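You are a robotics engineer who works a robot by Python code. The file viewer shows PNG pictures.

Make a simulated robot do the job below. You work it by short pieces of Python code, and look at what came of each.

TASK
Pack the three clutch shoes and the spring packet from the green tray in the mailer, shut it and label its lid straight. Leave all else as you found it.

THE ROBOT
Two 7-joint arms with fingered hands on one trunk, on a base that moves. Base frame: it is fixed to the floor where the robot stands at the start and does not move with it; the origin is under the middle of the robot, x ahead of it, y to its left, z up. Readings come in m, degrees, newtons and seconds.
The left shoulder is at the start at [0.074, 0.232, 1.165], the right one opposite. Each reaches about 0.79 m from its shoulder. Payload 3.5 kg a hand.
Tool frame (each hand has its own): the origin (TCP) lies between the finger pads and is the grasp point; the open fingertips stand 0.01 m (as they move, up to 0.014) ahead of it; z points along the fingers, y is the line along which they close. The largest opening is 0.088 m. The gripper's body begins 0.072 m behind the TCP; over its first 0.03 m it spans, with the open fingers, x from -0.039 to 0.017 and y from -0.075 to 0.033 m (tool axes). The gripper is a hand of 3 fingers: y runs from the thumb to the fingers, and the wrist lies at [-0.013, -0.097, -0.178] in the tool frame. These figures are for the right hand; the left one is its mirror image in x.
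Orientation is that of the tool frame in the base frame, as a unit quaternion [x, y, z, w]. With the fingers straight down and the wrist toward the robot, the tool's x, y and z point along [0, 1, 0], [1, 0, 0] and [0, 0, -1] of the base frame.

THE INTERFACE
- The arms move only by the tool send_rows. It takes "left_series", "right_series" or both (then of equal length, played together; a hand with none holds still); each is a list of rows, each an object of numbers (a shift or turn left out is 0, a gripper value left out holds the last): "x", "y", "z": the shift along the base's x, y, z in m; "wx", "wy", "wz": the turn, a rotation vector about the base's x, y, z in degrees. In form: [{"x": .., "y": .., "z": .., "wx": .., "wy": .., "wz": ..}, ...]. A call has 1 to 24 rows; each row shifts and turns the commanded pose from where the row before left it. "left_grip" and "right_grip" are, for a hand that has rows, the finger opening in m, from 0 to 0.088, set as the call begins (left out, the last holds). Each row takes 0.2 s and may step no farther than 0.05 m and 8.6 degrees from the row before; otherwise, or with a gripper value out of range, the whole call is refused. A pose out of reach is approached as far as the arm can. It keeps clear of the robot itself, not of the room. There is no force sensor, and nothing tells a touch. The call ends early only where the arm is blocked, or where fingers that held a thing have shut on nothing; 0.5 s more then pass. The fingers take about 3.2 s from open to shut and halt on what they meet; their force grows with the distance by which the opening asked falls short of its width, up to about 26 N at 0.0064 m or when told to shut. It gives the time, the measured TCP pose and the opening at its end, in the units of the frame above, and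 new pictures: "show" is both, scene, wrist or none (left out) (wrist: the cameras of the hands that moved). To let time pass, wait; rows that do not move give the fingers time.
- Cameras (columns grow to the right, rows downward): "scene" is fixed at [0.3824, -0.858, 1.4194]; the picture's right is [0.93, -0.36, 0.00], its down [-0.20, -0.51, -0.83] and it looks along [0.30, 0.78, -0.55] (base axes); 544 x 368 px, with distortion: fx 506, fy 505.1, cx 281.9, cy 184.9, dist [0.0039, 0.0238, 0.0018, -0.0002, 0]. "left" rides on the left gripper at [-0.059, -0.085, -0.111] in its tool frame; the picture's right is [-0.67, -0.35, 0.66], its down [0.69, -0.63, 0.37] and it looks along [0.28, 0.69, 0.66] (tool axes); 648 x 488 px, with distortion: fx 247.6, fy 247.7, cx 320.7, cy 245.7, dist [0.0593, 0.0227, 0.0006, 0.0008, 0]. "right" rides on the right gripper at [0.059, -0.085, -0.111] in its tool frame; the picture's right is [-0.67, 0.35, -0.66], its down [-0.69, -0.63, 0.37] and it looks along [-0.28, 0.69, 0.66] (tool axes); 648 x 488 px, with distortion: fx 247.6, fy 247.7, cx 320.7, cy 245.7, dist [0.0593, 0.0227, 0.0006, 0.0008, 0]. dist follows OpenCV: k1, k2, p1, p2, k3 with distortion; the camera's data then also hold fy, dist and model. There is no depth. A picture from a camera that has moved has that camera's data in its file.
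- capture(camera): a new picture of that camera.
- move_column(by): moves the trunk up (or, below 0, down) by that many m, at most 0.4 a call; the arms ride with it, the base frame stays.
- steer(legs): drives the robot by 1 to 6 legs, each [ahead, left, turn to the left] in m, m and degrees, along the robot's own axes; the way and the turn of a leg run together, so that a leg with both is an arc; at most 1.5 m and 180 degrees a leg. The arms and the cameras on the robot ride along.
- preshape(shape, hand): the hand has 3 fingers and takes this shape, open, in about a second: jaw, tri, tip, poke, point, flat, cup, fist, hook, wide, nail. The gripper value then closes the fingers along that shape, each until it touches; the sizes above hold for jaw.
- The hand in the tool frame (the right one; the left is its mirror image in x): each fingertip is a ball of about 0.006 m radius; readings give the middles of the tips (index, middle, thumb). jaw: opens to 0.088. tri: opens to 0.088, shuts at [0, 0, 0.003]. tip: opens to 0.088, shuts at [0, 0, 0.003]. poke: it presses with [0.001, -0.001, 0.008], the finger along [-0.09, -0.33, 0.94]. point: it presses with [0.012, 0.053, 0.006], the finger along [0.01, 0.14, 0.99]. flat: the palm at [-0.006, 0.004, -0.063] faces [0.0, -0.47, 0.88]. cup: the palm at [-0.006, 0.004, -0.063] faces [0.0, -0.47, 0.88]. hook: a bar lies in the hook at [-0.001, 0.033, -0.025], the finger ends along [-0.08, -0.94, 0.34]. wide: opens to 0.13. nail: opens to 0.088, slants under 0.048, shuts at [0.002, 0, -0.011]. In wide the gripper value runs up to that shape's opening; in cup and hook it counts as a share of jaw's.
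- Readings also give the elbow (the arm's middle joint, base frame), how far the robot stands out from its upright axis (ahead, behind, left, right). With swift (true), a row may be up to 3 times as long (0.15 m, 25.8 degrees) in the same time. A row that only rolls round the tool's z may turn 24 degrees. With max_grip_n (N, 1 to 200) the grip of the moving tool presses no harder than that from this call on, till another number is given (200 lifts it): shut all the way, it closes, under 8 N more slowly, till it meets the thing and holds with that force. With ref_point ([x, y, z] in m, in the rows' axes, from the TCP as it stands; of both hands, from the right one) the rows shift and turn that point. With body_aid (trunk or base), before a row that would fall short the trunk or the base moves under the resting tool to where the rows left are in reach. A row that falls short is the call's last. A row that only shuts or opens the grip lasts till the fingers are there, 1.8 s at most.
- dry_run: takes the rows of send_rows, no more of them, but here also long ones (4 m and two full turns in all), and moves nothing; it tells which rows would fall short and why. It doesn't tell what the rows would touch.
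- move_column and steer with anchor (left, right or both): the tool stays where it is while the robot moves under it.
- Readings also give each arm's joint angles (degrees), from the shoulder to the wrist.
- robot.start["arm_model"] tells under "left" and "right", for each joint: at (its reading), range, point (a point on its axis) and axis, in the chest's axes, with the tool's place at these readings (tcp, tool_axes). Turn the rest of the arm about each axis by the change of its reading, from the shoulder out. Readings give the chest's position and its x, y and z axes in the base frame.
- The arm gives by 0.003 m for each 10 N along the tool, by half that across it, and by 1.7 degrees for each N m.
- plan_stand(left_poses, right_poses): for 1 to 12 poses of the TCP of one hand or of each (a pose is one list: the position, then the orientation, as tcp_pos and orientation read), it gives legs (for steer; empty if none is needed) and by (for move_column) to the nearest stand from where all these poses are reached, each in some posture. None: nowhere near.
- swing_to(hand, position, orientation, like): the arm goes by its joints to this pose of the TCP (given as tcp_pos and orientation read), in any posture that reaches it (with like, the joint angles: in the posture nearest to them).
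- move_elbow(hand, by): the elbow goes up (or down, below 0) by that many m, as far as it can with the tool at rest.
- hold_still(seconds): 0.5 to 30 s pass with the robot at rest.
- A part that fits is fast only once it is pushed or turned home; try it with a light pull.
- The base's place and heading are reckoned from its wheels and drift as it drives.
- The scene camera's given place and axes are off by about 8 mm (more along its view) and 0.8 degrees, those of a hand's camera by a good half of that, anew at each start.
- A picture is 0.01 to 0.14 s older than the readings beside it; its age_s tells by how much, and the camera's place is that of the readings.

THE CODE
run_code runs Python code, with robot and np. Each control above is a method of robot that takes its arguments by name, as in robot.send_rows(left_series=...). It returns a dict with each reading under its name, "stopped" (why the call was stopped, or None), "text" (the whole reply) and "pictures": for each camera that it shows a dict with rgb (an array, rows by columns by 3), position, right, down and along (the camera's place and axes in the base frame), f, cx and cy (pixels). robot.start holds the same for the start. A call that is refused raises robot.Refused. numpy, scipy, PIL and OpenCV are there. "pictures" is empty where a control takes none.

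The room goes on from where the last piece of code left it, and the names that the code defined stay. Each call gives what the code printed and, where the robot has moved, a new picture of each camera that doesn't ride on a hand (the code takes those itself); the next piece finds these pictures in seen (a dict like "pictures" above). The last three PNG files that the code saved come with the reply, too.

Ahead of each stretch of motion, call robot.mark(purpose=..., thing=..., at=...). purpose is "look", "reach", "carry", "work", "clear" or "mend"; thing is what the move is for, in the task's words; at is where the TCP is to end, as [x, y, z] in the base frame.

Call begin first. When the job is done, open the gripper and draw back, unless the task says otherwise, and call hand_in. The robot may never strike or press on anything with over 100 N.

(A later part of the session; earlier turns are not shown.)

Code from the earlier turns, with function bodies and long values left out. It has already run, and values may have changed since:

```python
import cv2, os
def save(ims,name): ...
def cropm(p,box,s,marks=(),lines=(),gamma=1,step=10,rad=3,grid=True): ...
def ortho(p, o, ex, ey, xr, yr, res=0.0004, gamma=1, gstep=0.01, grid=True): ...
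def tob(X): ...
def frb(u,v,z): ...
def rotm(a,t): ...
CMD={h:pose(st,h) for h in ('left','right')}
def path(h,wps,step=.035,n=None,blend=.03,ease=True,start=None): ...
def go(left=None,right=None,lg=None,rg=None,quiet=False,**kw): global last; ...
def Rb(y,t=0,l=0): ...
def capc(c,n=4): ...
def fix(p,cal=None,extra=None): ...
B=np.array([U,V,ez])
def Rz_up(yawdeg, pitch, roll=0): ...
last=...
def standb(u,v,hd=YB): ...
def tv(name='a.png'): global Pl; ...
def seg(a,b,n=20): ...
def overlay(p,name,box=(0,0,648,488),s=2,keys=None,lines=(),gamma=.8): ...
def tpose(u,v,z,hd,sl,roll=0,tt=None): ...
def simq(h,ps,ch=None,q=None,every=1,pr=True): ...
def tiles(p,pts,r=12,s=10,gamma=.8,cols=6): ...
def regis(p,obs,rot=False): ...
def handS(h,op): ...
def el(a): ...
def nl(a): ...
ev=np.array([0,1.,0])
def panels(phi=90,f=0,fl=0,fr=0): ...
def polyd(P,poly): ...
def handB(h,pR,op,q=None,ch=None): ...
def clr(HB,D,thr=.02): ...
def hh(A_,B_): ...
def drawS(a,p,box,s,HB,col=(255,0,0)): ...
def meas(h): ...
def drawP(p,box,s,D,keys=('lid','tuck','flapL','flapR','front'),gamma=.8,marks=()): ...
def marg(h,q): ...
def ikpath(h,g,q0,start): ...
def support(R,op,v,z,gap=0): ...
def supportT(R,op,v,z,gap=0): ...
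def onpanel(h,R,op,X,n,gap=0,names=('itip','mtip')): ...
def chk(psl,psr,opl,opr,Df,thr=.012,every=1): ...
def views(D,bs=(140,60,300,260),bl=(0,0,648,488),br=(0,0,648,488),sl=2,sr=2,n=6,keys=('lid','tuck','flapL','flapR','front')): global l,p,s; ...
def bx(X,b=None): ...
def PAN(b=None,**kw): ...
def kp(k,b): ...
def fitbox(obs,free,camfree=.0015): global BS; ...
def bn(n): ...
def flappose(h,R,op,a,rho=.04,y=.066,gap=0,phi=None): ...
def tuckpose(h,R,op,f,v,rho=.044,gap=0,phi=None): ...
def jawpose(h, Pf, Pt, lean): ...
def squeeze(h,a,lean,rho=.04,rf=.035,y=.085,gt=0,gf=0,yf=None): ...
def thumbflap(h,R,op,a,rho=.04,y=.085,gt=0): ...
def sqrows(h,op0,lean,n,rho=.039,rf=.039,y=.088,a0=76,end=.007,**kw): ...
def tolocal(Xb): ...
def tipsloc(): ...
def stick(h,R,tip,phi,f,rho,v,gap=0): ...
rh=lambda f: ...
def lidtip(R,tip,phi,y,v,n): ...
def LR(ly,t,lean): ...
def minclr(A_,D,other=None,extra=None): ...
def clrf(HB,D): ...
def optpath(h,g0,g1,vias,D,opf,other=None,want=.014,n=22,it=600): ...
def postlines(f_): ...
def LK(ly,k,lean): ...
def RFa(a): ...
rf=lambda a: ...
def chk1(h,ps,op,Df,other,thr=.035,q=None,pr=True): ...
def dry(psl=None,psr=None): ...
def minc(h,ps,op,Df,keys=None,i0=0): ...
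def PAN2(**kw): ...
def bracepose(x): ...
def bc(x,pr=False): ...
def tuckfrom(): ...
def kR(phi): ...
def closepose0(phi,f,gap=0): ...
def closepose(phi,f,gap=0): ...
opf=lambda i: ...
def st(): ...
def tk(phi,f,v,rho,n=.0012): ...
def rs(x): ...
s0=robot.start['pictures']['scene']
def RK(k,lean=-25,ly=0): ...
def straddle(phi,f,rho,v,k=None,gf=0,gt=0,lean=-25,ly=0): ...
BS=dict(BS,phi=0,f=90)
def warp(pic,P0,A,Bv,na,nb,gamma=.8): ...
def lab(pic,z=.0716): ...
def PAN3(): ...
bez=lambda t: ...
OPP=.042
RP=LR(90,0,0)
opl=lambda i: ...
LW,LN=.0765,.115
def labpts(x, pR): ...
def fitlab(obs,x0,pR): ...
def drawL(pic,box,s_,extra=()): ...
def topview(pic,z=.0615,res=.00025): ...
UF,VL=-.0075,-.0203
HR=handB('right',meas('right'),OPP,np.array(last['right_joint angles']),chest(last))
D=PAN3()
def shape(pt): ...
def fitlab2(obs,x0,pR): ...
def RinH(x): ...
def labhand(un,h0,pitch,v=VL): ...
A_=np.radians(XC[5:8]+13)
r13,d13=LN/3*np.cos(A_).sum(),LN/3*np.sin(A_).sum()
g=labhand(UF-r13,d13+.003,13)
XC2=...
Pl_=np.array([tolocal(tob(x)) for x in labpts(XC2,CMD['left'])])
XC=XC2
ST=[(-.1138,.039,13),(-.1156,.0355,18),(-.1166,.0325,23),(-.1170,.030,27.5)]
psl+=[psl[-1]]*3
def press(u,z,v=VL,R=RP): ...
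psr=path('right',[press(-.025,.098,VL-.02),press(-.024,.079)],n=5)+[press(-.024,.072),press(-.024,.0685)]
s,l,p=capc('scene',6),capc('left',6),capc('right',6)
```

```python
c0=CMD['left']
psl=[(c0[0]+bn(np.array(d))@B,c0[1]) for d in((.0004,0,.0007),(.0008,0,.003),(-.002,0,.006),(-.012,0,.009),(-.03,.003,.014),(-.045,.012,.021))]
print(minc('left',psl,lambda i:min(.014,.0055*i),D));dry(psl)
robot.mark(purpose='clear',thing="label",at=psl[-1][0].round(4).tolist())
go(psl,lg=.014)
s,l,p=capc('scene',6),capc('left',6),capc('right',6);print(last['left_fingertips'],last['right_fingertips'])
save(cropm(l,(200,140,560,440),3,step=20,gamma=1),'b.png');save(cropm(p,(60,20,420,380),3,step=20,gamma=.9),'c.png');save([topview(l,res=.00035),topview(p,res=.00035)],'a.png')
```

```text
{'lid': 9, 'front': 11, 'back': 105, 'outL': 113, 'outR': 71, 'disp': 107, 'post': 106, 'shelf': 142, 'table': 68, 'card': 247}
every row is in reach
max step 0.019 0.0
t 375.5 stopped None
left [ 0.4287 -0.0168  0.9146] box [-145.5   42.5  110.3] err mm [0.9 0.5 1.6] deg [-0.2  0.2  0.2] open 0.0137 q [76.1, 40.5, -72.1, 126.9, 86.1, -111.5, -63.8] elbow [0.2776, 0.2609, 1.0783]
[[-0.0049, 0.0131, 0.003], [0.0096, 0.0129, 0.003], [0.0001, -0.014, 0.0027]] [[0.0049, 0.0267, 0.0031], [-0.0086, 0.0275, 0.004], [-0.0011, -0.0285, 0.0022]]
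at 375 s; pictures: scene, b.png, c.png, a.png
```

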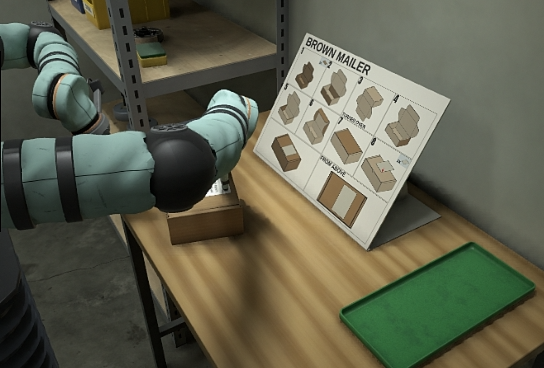

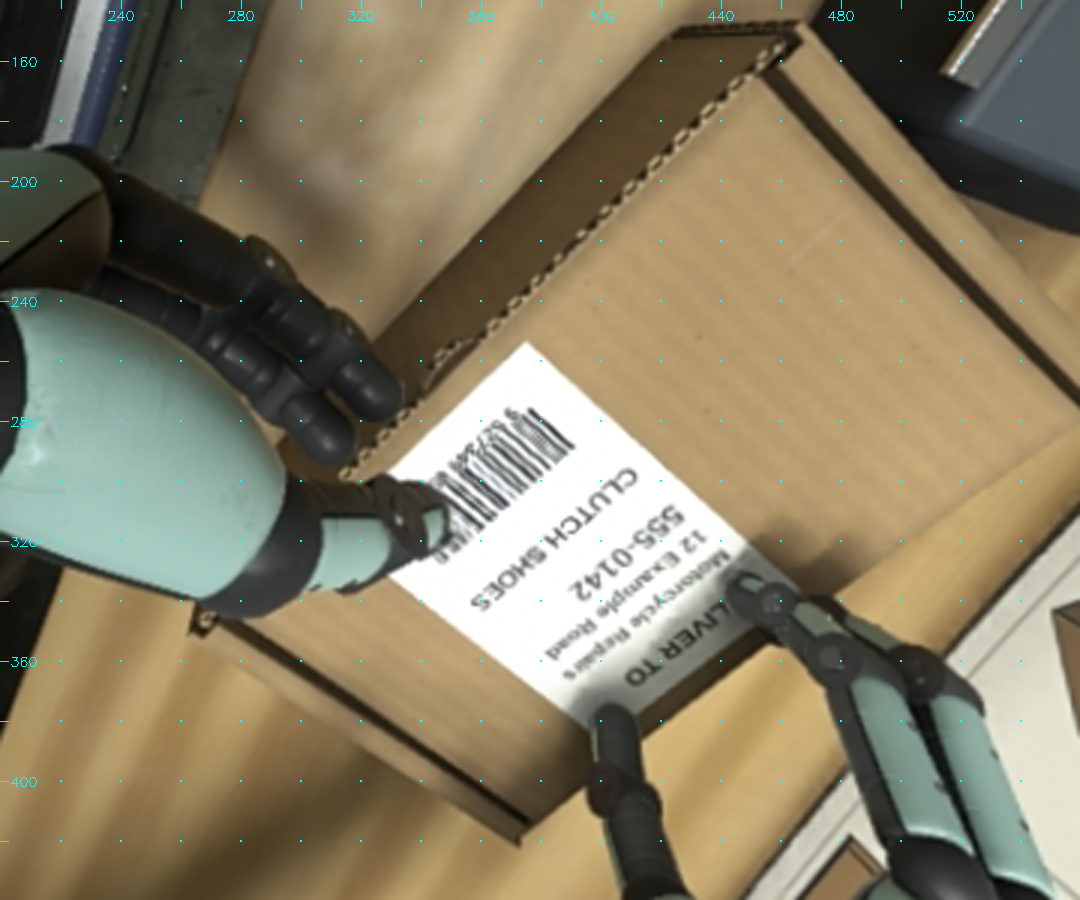

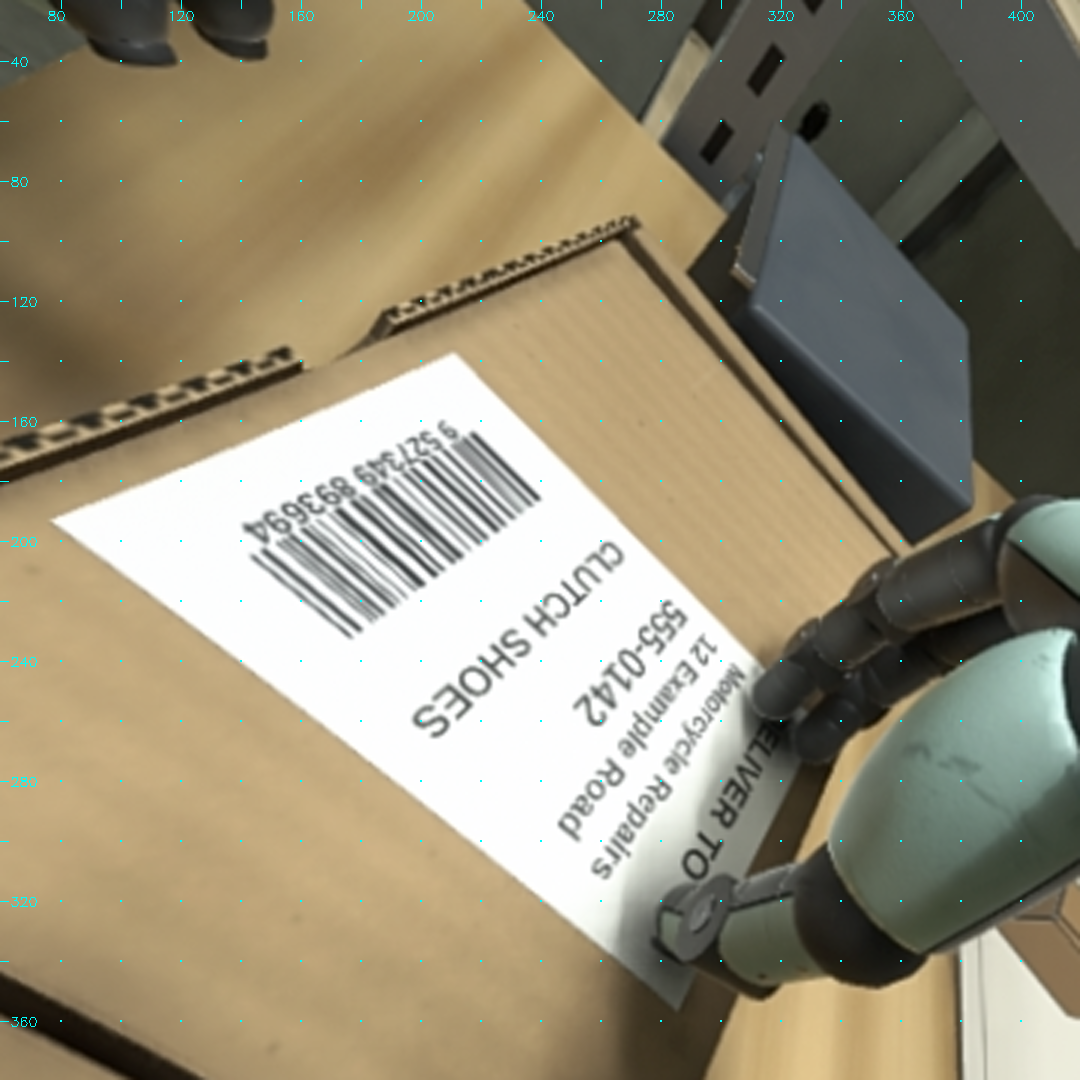

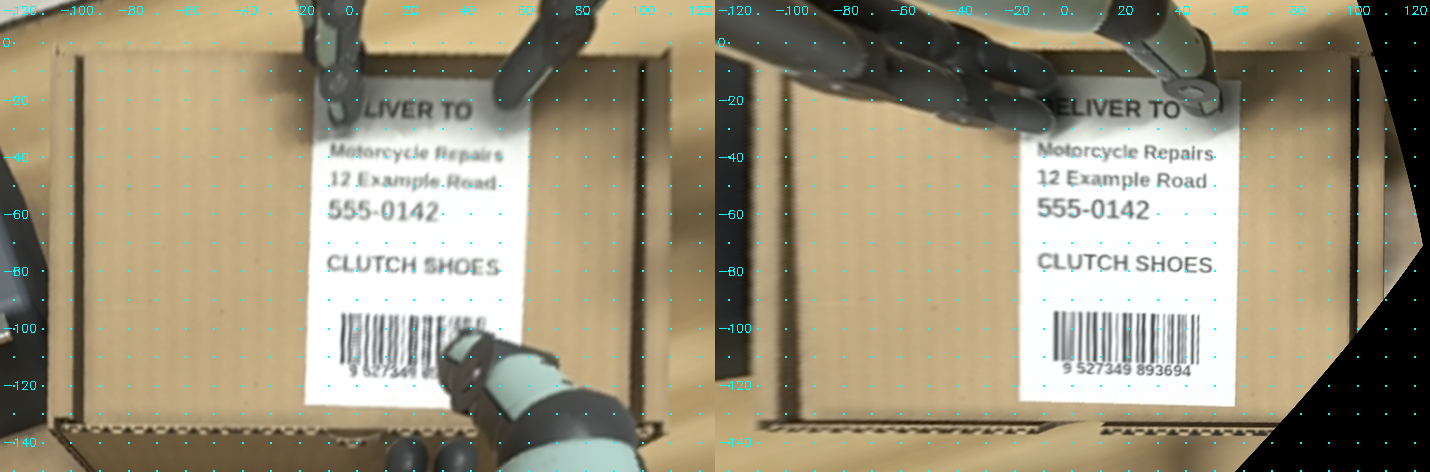

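```python
fitbox([(l,{'FLt':(467,147),'FLi':(458,163.5),'BRt':(373,422),'FRt':(262,350)}),(p,{'FLi':(269,97.5),'BLt':(363.5,204)})],['du','dv','yaw'])
D=PAN3();del D['label']
gLe=(frb(-.135,.19,.13),Rz_up(-38,20))
psl=path('left',[gLe],n=7)
zz=lambda u:.0685+.015*(u+.022)
psr=[press(-.022,.074),press(-.034,.081),press(-.056,.081),press(-.066,.075),press(-.066,zz(-.066)),press(-.066,zz(-.066)),press(-.066,zz(-.066)),press(-.066,.074),press(-.077,.080),press(-.097,.080),press(-.106,.074),press(-.106,zz(-.106)),press(-.106,zz(-.106)-.0005)]
psl+=[psl[-1]]*(len(psr)-len(psl));opl=lambda i:min(.088,.014+.0055*(i+1))
chk1('left',psl[:7]+psl[-1:],lambda i:opl(i) if i<7 else .088,D,lambda i:handB('right',psr[i if i<7 else -1],OPP),thr=.05);chk1('right',psr,OPP,D,lambda i:handB('left',psl[i],opl(i)),thr=.02);dry(psl,psr)
m=minc('left',psl,opl,D);hm=min(hh(handB('left',a,opl(i)),handB('right',b_,OPP))[0] for i,(a,b_) in enumerate(zip(psl,psr)));print(m,hm)
assert min(m.values())>=15 and hm>=30 and abs(BS['yaw']+18.3)<1.5 and abs(BS['du']-.004)<.003
robot.mark(purpose='work',thing="label",at=psr[-1][0].round(4).tolist())
go(psl,psr,lg=.088)
s,l,p=capc('scene',6),capc('left',6),capc('right',6);print(last['right_fingertips'])
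save(cropm(l,(0,0,648,488),2,step=40,gamma=1),'b.png');save(cropm(p,(0,0,648,488),2,step=40,gamma=.9),'c.png');save([topview(l,res=.00035),topview(p,res=.00035)],'a.png')
```

```text
{'du': 0.0056, 'dv': 0.0033, 'yaw': -18.3606, 'phi': 0, 'f': 90, 'fl': 92.6876, 'fr': 92.1885} [ 0.6 -3.2 -2.1 -0.6  3.2 -2.3] [ 0.4  0.1 -0.1 -1.2 -1.9 -1.1  1.4  2.2  0.2 -1.3 -0.8 -0.6 -0.4  1.
  0.9 -0.2  1.3 -0.9]
0 [-145   57  111] d 306 {'lid': (41, 'mtip'), 'front': (41, 'mtip')} hh 102 
1 [-143   81  114] d 290 {'lid': (47, 'itip'), 'front': (46, 'itip')} hh 97 
2 [-142  105  118] d 279 {} hh 87 
3 [-140  130  121] d 272 {} hh 94 
4 [-138  154  125] d 270 {} hh 114 
5 [-136  179  128] d 273 {} hh 135 
6 [-135  190  130] d 275 {} hh 145 
7 [-135  190  130] d 275 {} hh 124 
[  53.   82.  -55.  136.   78.  -64. -127.] elbow [-0.386  0.511  0.325]
0 [-22  -9  74] d 499 {'lid': (2, 'itip'), 'back': (8, 'mtip')} hh 102 
1 [-33  -5  81] d 488 {'lid': (9, 'itip')} hh 97 
2 [-54   2  81] d 470 {'lid': (9, 'itip')} hh 87 
3 [-63   5  75] d 463 {'lid': (3, 'itip')} hh 94 
4 [-63   5  68] d 465 {'lid': (-4, 'itip')} hh 114 
5 [-63   5  68] d 465 {'lid': (-4, 'itip')} hh 135 
6 [-63   5  68] d 465 {'lid': (-4, 'itip')} hh 145 
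7 [-63   5  74] d 464 {'lid': (2, 'itip')} hh 144 
8 [-74   8  80] d 454 {'lid': (8, 'itip')} hh 136 
9 [-93  15  80] d 438 {'lid': (8, 'itip')} hh 124 
10 [-101   17   74] d 433 {'lid': (2, 'itip'), 'front': (16, 'itip')} hh 121 
11 [-101   17   67] d 435 {'lid': (-5, 'itip'), 'front': (13, 'itip')} hh 123 
12 [-101   17   67] d 435 {'lid': (-5, 'itip'), 'front': (13, 'itip')} hh 124 
[ 85.  42. -83.  96.  94. -46.  14.] elbow [-0.228 -0.335  0.316]
every row is in reach
max step 0.025 3.5
max step 0.022 0.0
{'lid': 41, 'front': 41, 'back': 155, 'outL': 61, 'outR': 107, 'disp': 53, 'post': 74, 'shelf': 123, 'table': 77, 'card': 286} 87
t 379.0 stopped None
left [0.41   0.1304 0.9352] box [-134.5  190.4  130.9] err mm [0.4 0.5 0.9] deg [-0.1  0.   0.1] open 0.0826 q [51.5, 81.4, -51.8, 136.2, 79.3, -65.4, -126.7] elbow [0.096, 0.3964, 1.1254]
right [ 0.4765 -0.0321  0.8725] box [-101.7   18.    68.2] err mm [-0.4  0.5  1.5] deg [ 0.1 -0.  -0.1] open 0.0419 q [94.7, 42.2, -95.4, 97.9, 96.2, -35.1, 14.0] elbow [0.4274, -0.3941, 1.1625]
[[0.0049, 0.0267, 0.0031], [-0.0093, 0.0277, 0.0033], [-0.0003, -0.027, 0.0028]]
at 379 s; pictures: scene, b.png, c.png, a.png
```

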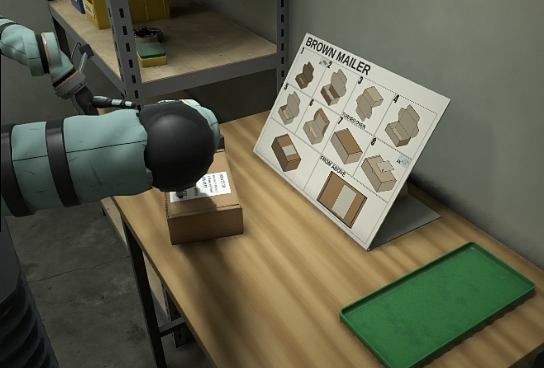

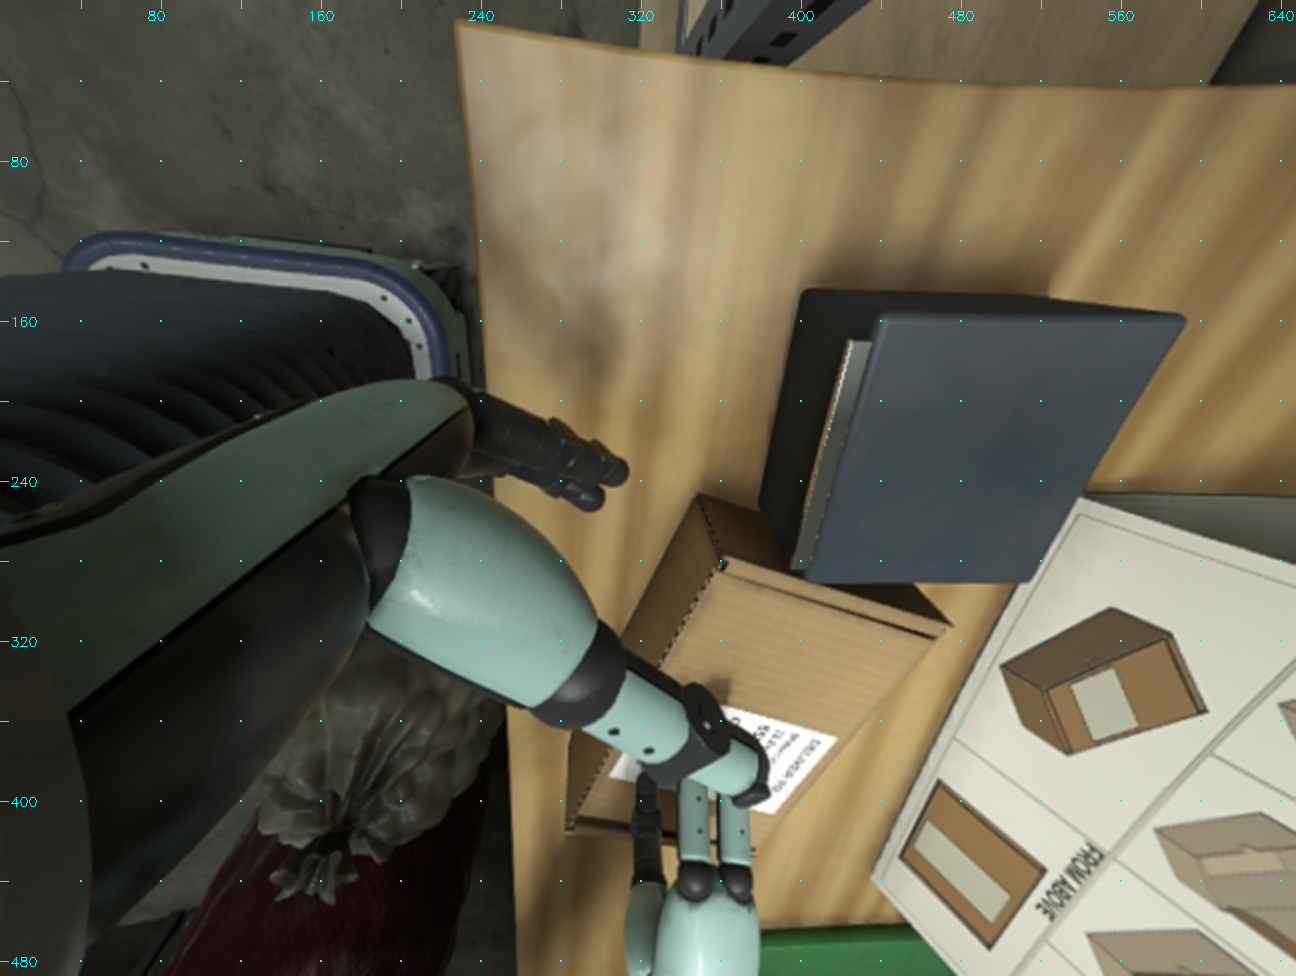

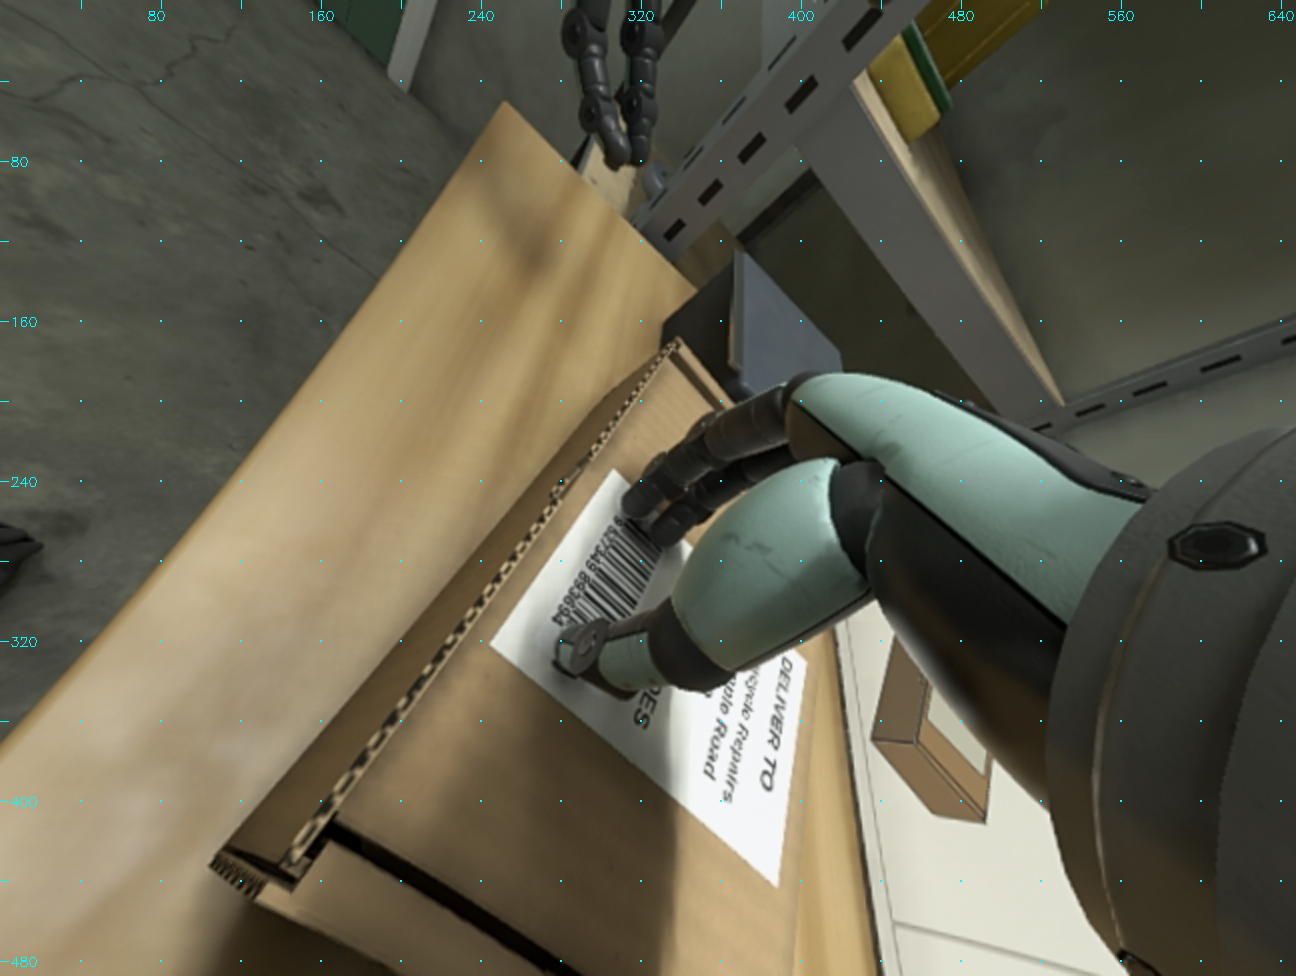

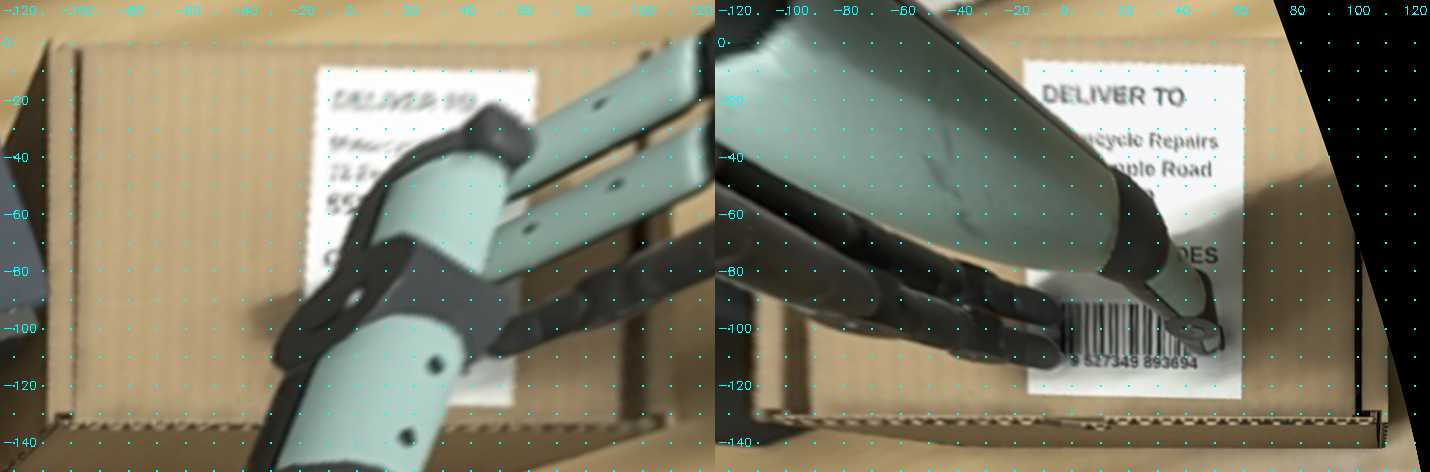

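```python
lA,pA=l,p
g=press(-.106,zz(-.106)-.002)
robot.mark(purpose='work',thing="label",at=g[0].round(4).tolist())
go(None,[g])
l,p=capc('left',6),capc('right',6);print(last['right_fingertips'],last['left_opening'])
save([cropm(x,(330,260,420,330),7,step=10,gamma=.9) for x in(lA,l)],'a.png');save([cropm(x,(300,150,380,220),8,step=10,gamma=.9) for x in(pA,p)],'b.png')
```

```text
t 379.5 stopped None
right [ 0.4764 -0.0323  0.8722] box [-101.8   17.8   67.9] err mm [-0.5  0.3  2.7] deg [ 0.1 -0.  -0.1] open 0.0431 q [94.6, 42.3, -95.4, 97.9, 95.9, -35.0, 14.0] elbow [0.4274, -0.3941, 1.1625]
[[0.0049, 0.0267, 0.0031], [-0.0093, 0.0277, 0.0033], [-0.0004, -0.0283, 0.0021]] 0.0826
at 380 s; pictures: scene, a.png, b.png
```

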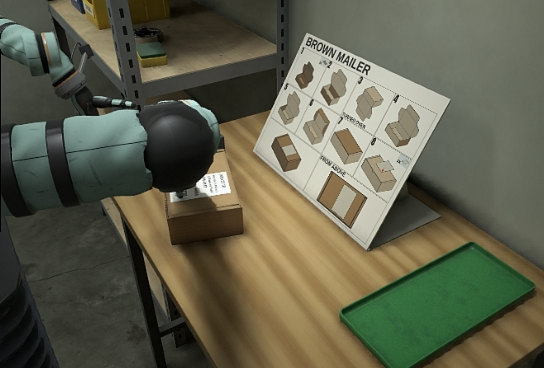

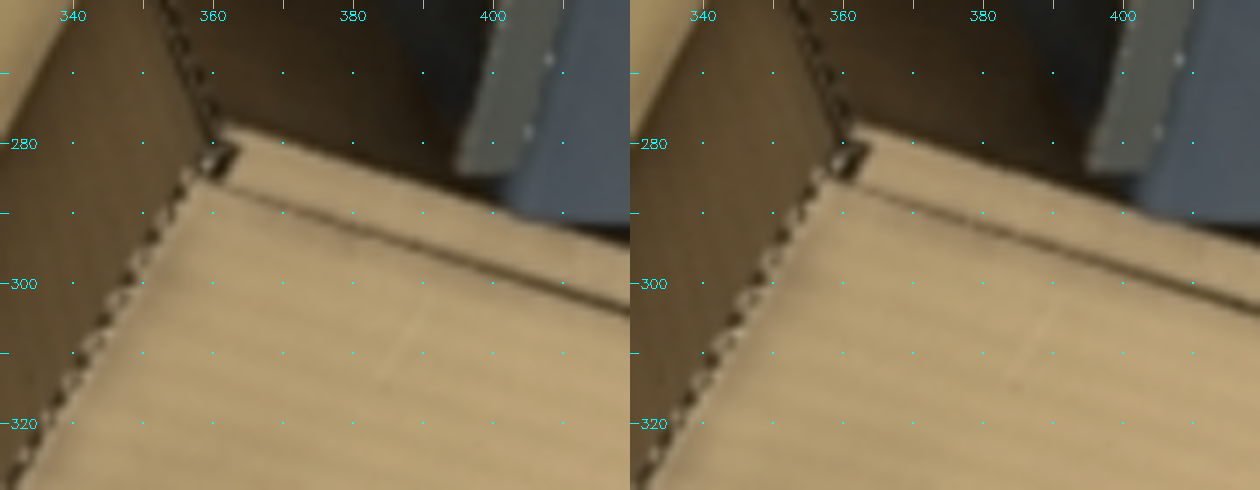

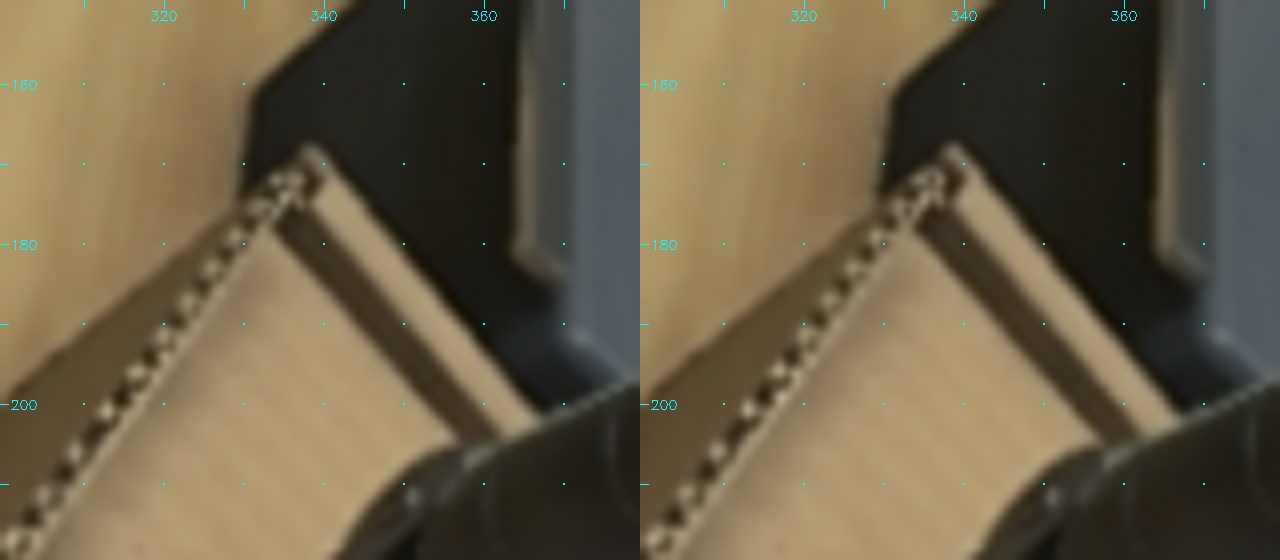

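```python
c0=CMD['right'];gRe=(frb(-.115,-.13,.19),Rb(62,8))
psr=path('right',[(c0[0]+np.array([0,0,.04]),c0[1]),gRe],n=9,blend=.025)
psl=path('left',[(frb(-.138,.215,.18),CMD['left'][1])],n=9)
opr=lambda i:min(.088,OPP+.0055*(i+1))
m1=minc('right',psr,opr,D);m2=minc('left',psl,.088,D);print(m1,m2);dry(psl,psr)
assert min(m1.values())>=5 and min(m2.values())>=30
robot.mark(purpose='clear',thing="mailer",at=gRe[0].round(4).tolist())
go(psl,psr,lg=.088,rg=.088)
s,l,p=capc('scene',6),capc('left',6),capc('right',6)
save(cropm(l,(0,0,648,488),2,step=40,gamma=1),'b.png');save(cropm(p,(0,0,648,488),2,step=40,gamma=.9),'c.png');save([topview(l,res=.00035),topview(p,res=.00035)],'a.png')
```

```text
{'lid': 9, 'front': 20, 'back': 90, 'outL': 90, 'outR': 54, 'disp': 81, 'post': 283, 'shelf': 283, 'table': 72, 'card': 225} {'lid': 83, 'front': 77, 'back': 200, 'outL': 76, 'outR': 245, 'disp': 55, 'post': 64, 'shelf': 122, 'table': 80, 'card': 289}
every row is in reach
max step 0.007 0.0
max step 0.026 2.0
t 381.8 stopped None
left [0.4031 0.153  0.9846] box [-136.8  214.   180.3] err mm [ 1.4 -0.8  0.3] deg [-0.1  0.   0.1] open 0.0826 q [54.8, 91.3, -47.6, 137.4, 92.5, -62.6, -133.8] elbow [0.0682, 0.3979, 1.1722]
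right [ 0.492  -0.1798  0.9939] box [-115.9 -129.9  189.6] err mm [-0.9 -0.1 -0.4] deg [-0.2 -0.2  0.3] open 0.0875 q [96.6, 78.6, -88.4, 119.5, 110.6, -36.0, 4.4] elbow [0.3495, -0.5529, 1.2231]
at 382 s; pictures: scene, b.png, c.png, a.png
```

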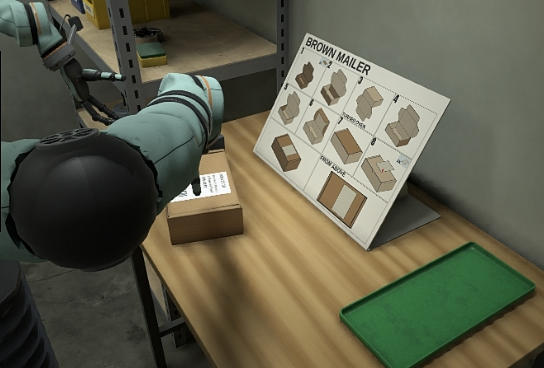

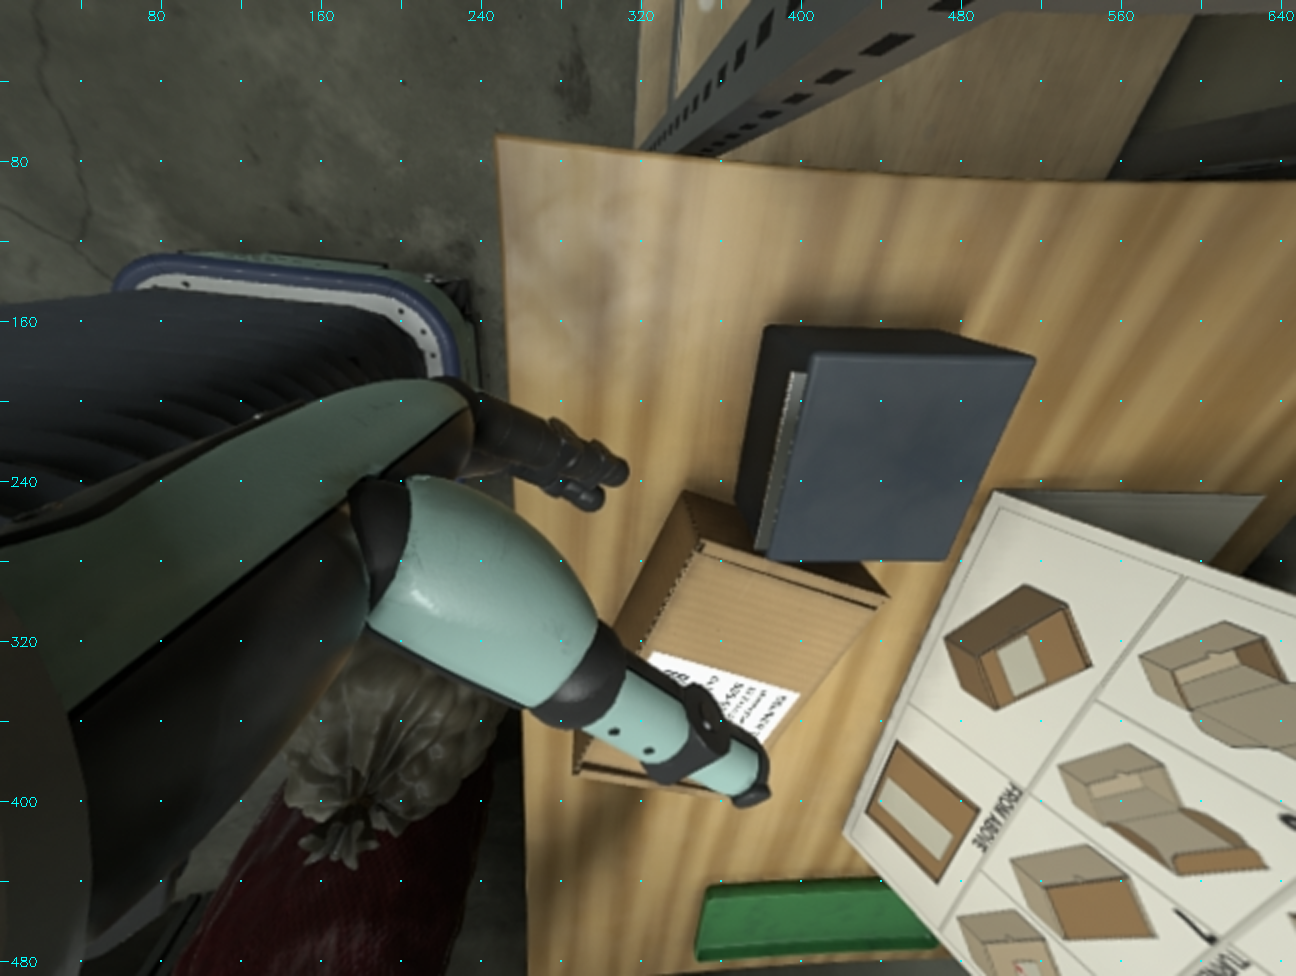

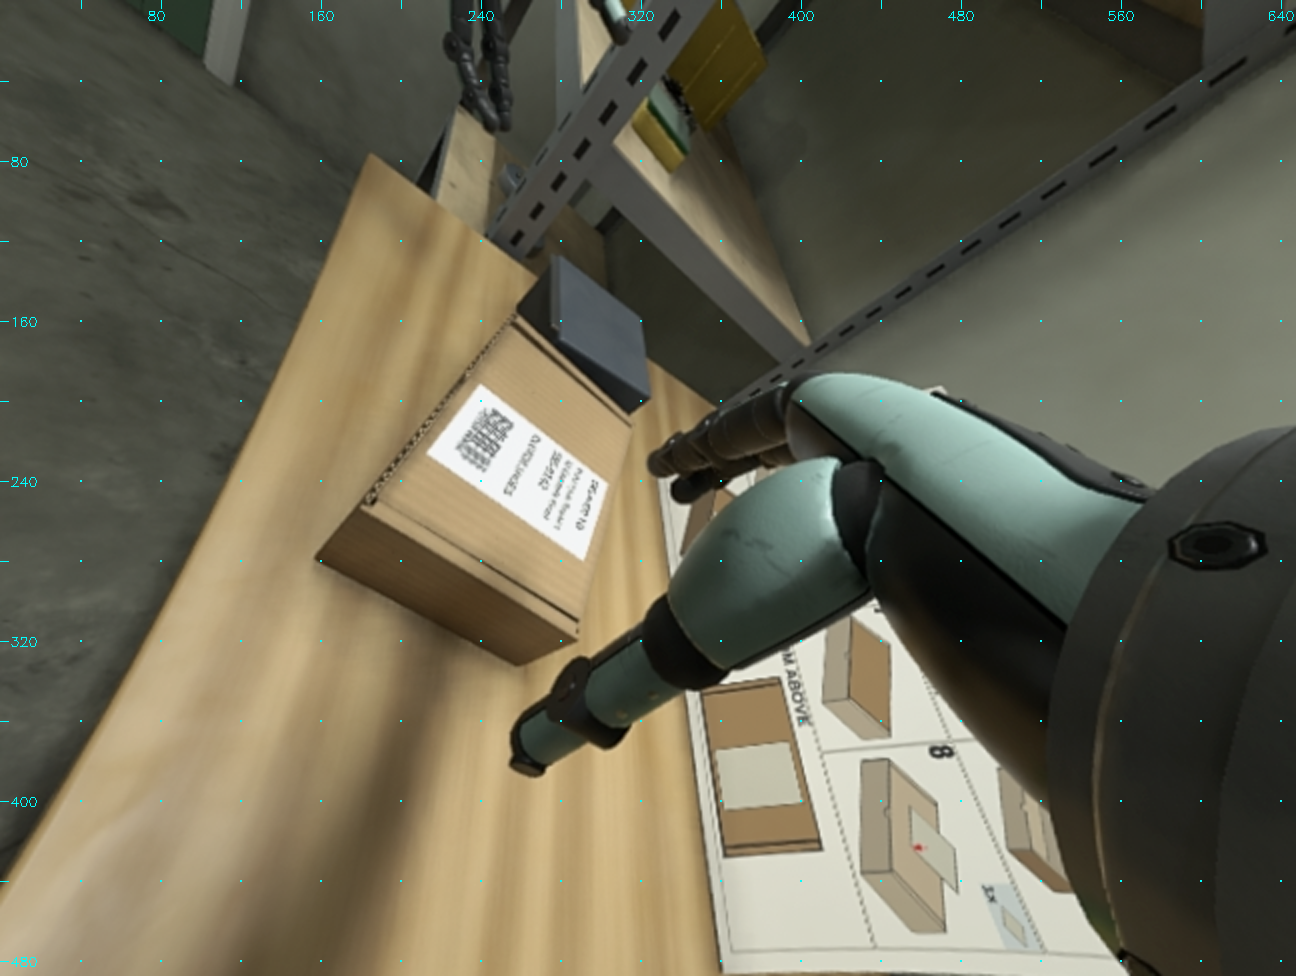

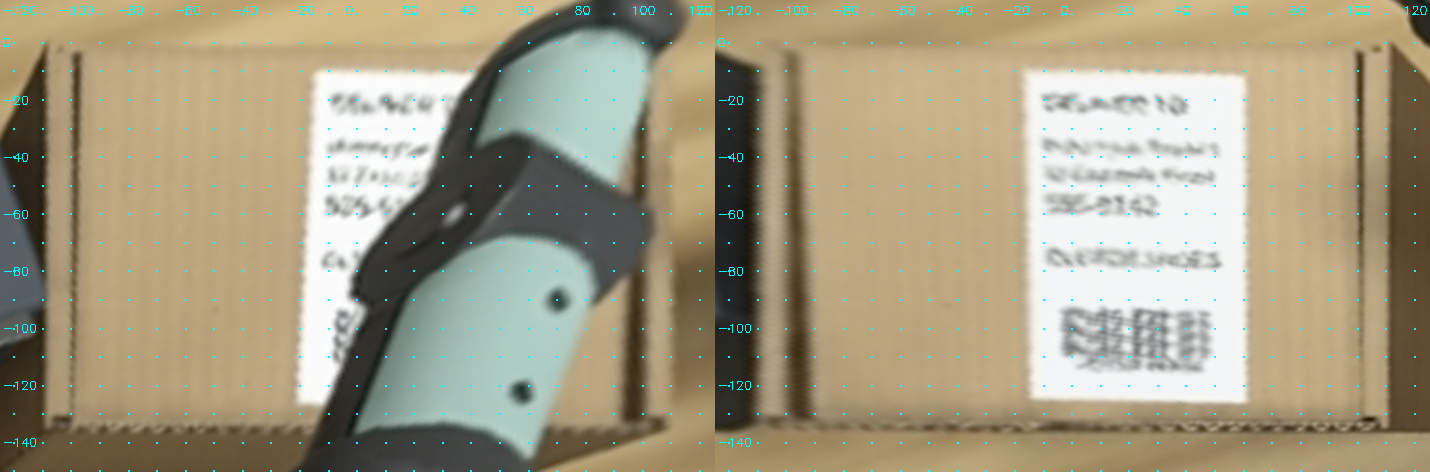

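```python
p1=p;last=robot.hold_still(seconds=4);s,l,p=capc('scene',6),capc('left',6),capc('right',8)
dif=np.abs(cv2.GaussianBlur(p['rgb'].astype(np.float32)-p1['rgb'].astype(np.float32),(0,0),1))[150:335,150:325];print('change over 4 s: max',dif.max().round(1),'mean',dif.mean().round(2))
ph=-1.5;res=.0002
a=ortho(fix(p),frb(*bx([0,0,.0612])),-bn(ev)@B,-bn(el(ph))@B,(-.125,.125),(-.15,.015),res=res,grid=False)
mk=(a[...,2]>190).astype(np.uint8);cs,_=cv2.findContours(mk,cv2.RETR_EXTERNAL,cv2.CHAIN_APPROX_NONE);c=max(cs,key=cv2.contourArea);(cx,cy),(w,h),ang=cv2.minAreaRect(c)
print('label centre right',round((cx*res-.125)*1000,1),'from back',round((cy*res-.015)*1000,1),'size',round(w*res*1000,1),round(h*res*1000,1),'angle',round((ang+45)%90-45,2))
g_=cv2.GaussianBlur(a.mean(2).astype(np.float32),(0,0),sigmaX=14,sigmaY=2);xs=np.r_[150:520:10,760:1100:10];ys=[715+g_[715:770,x].argmin() for x in xs];print('front wall angle',np.degrees(np.arctan(np.polyfit(xs,ys,1)[0])).round(2))
print('mailer centre moved mm',(np.linalg.norm(bx([-.0665,0,0])-[-.0665,0,0])*1000).round(),'yaw',BS['yaw'])
save([cropm(dict(s0,cam='scene'),(0,0,544,368),1,step=100),cropm(s,(0,0,544,368),1,step=100)],'a.png');save(a,'b.png')
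```

```text
change over 4 s: max 15.8 mean 3.0
label centre right 20.3 from back 67.2 size 77.4 115.2 angle 1.1
front wall angle 0.21
mailer centre moved mm 26.0 yaw -18.3606
at 386 s; pictures: scene, a.png, b.png
```

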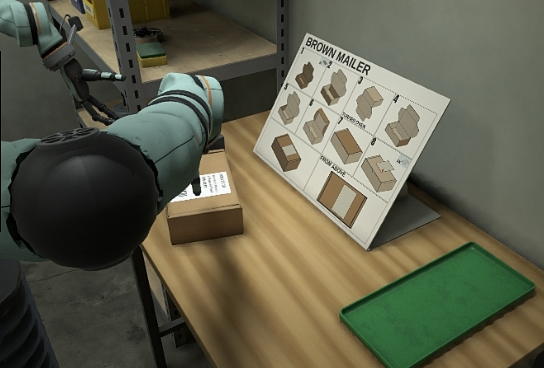

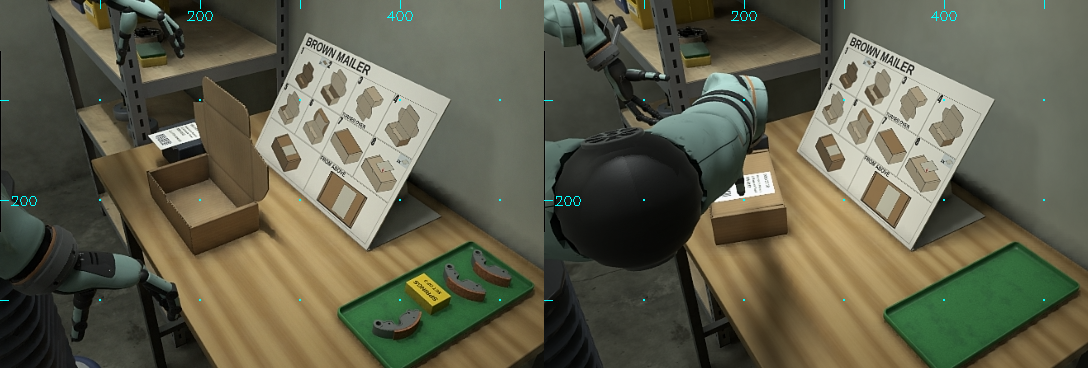

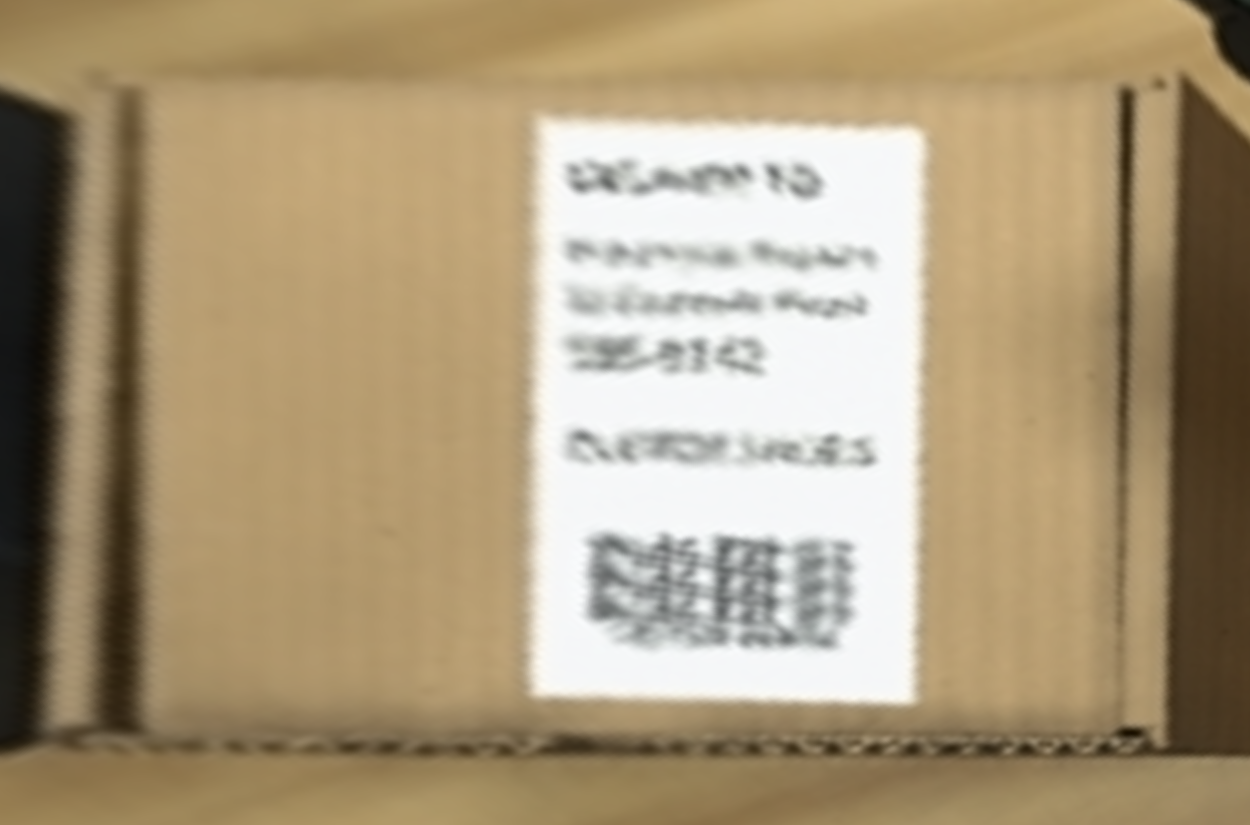

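Request:
hand_in()

```text
Handed in.
```

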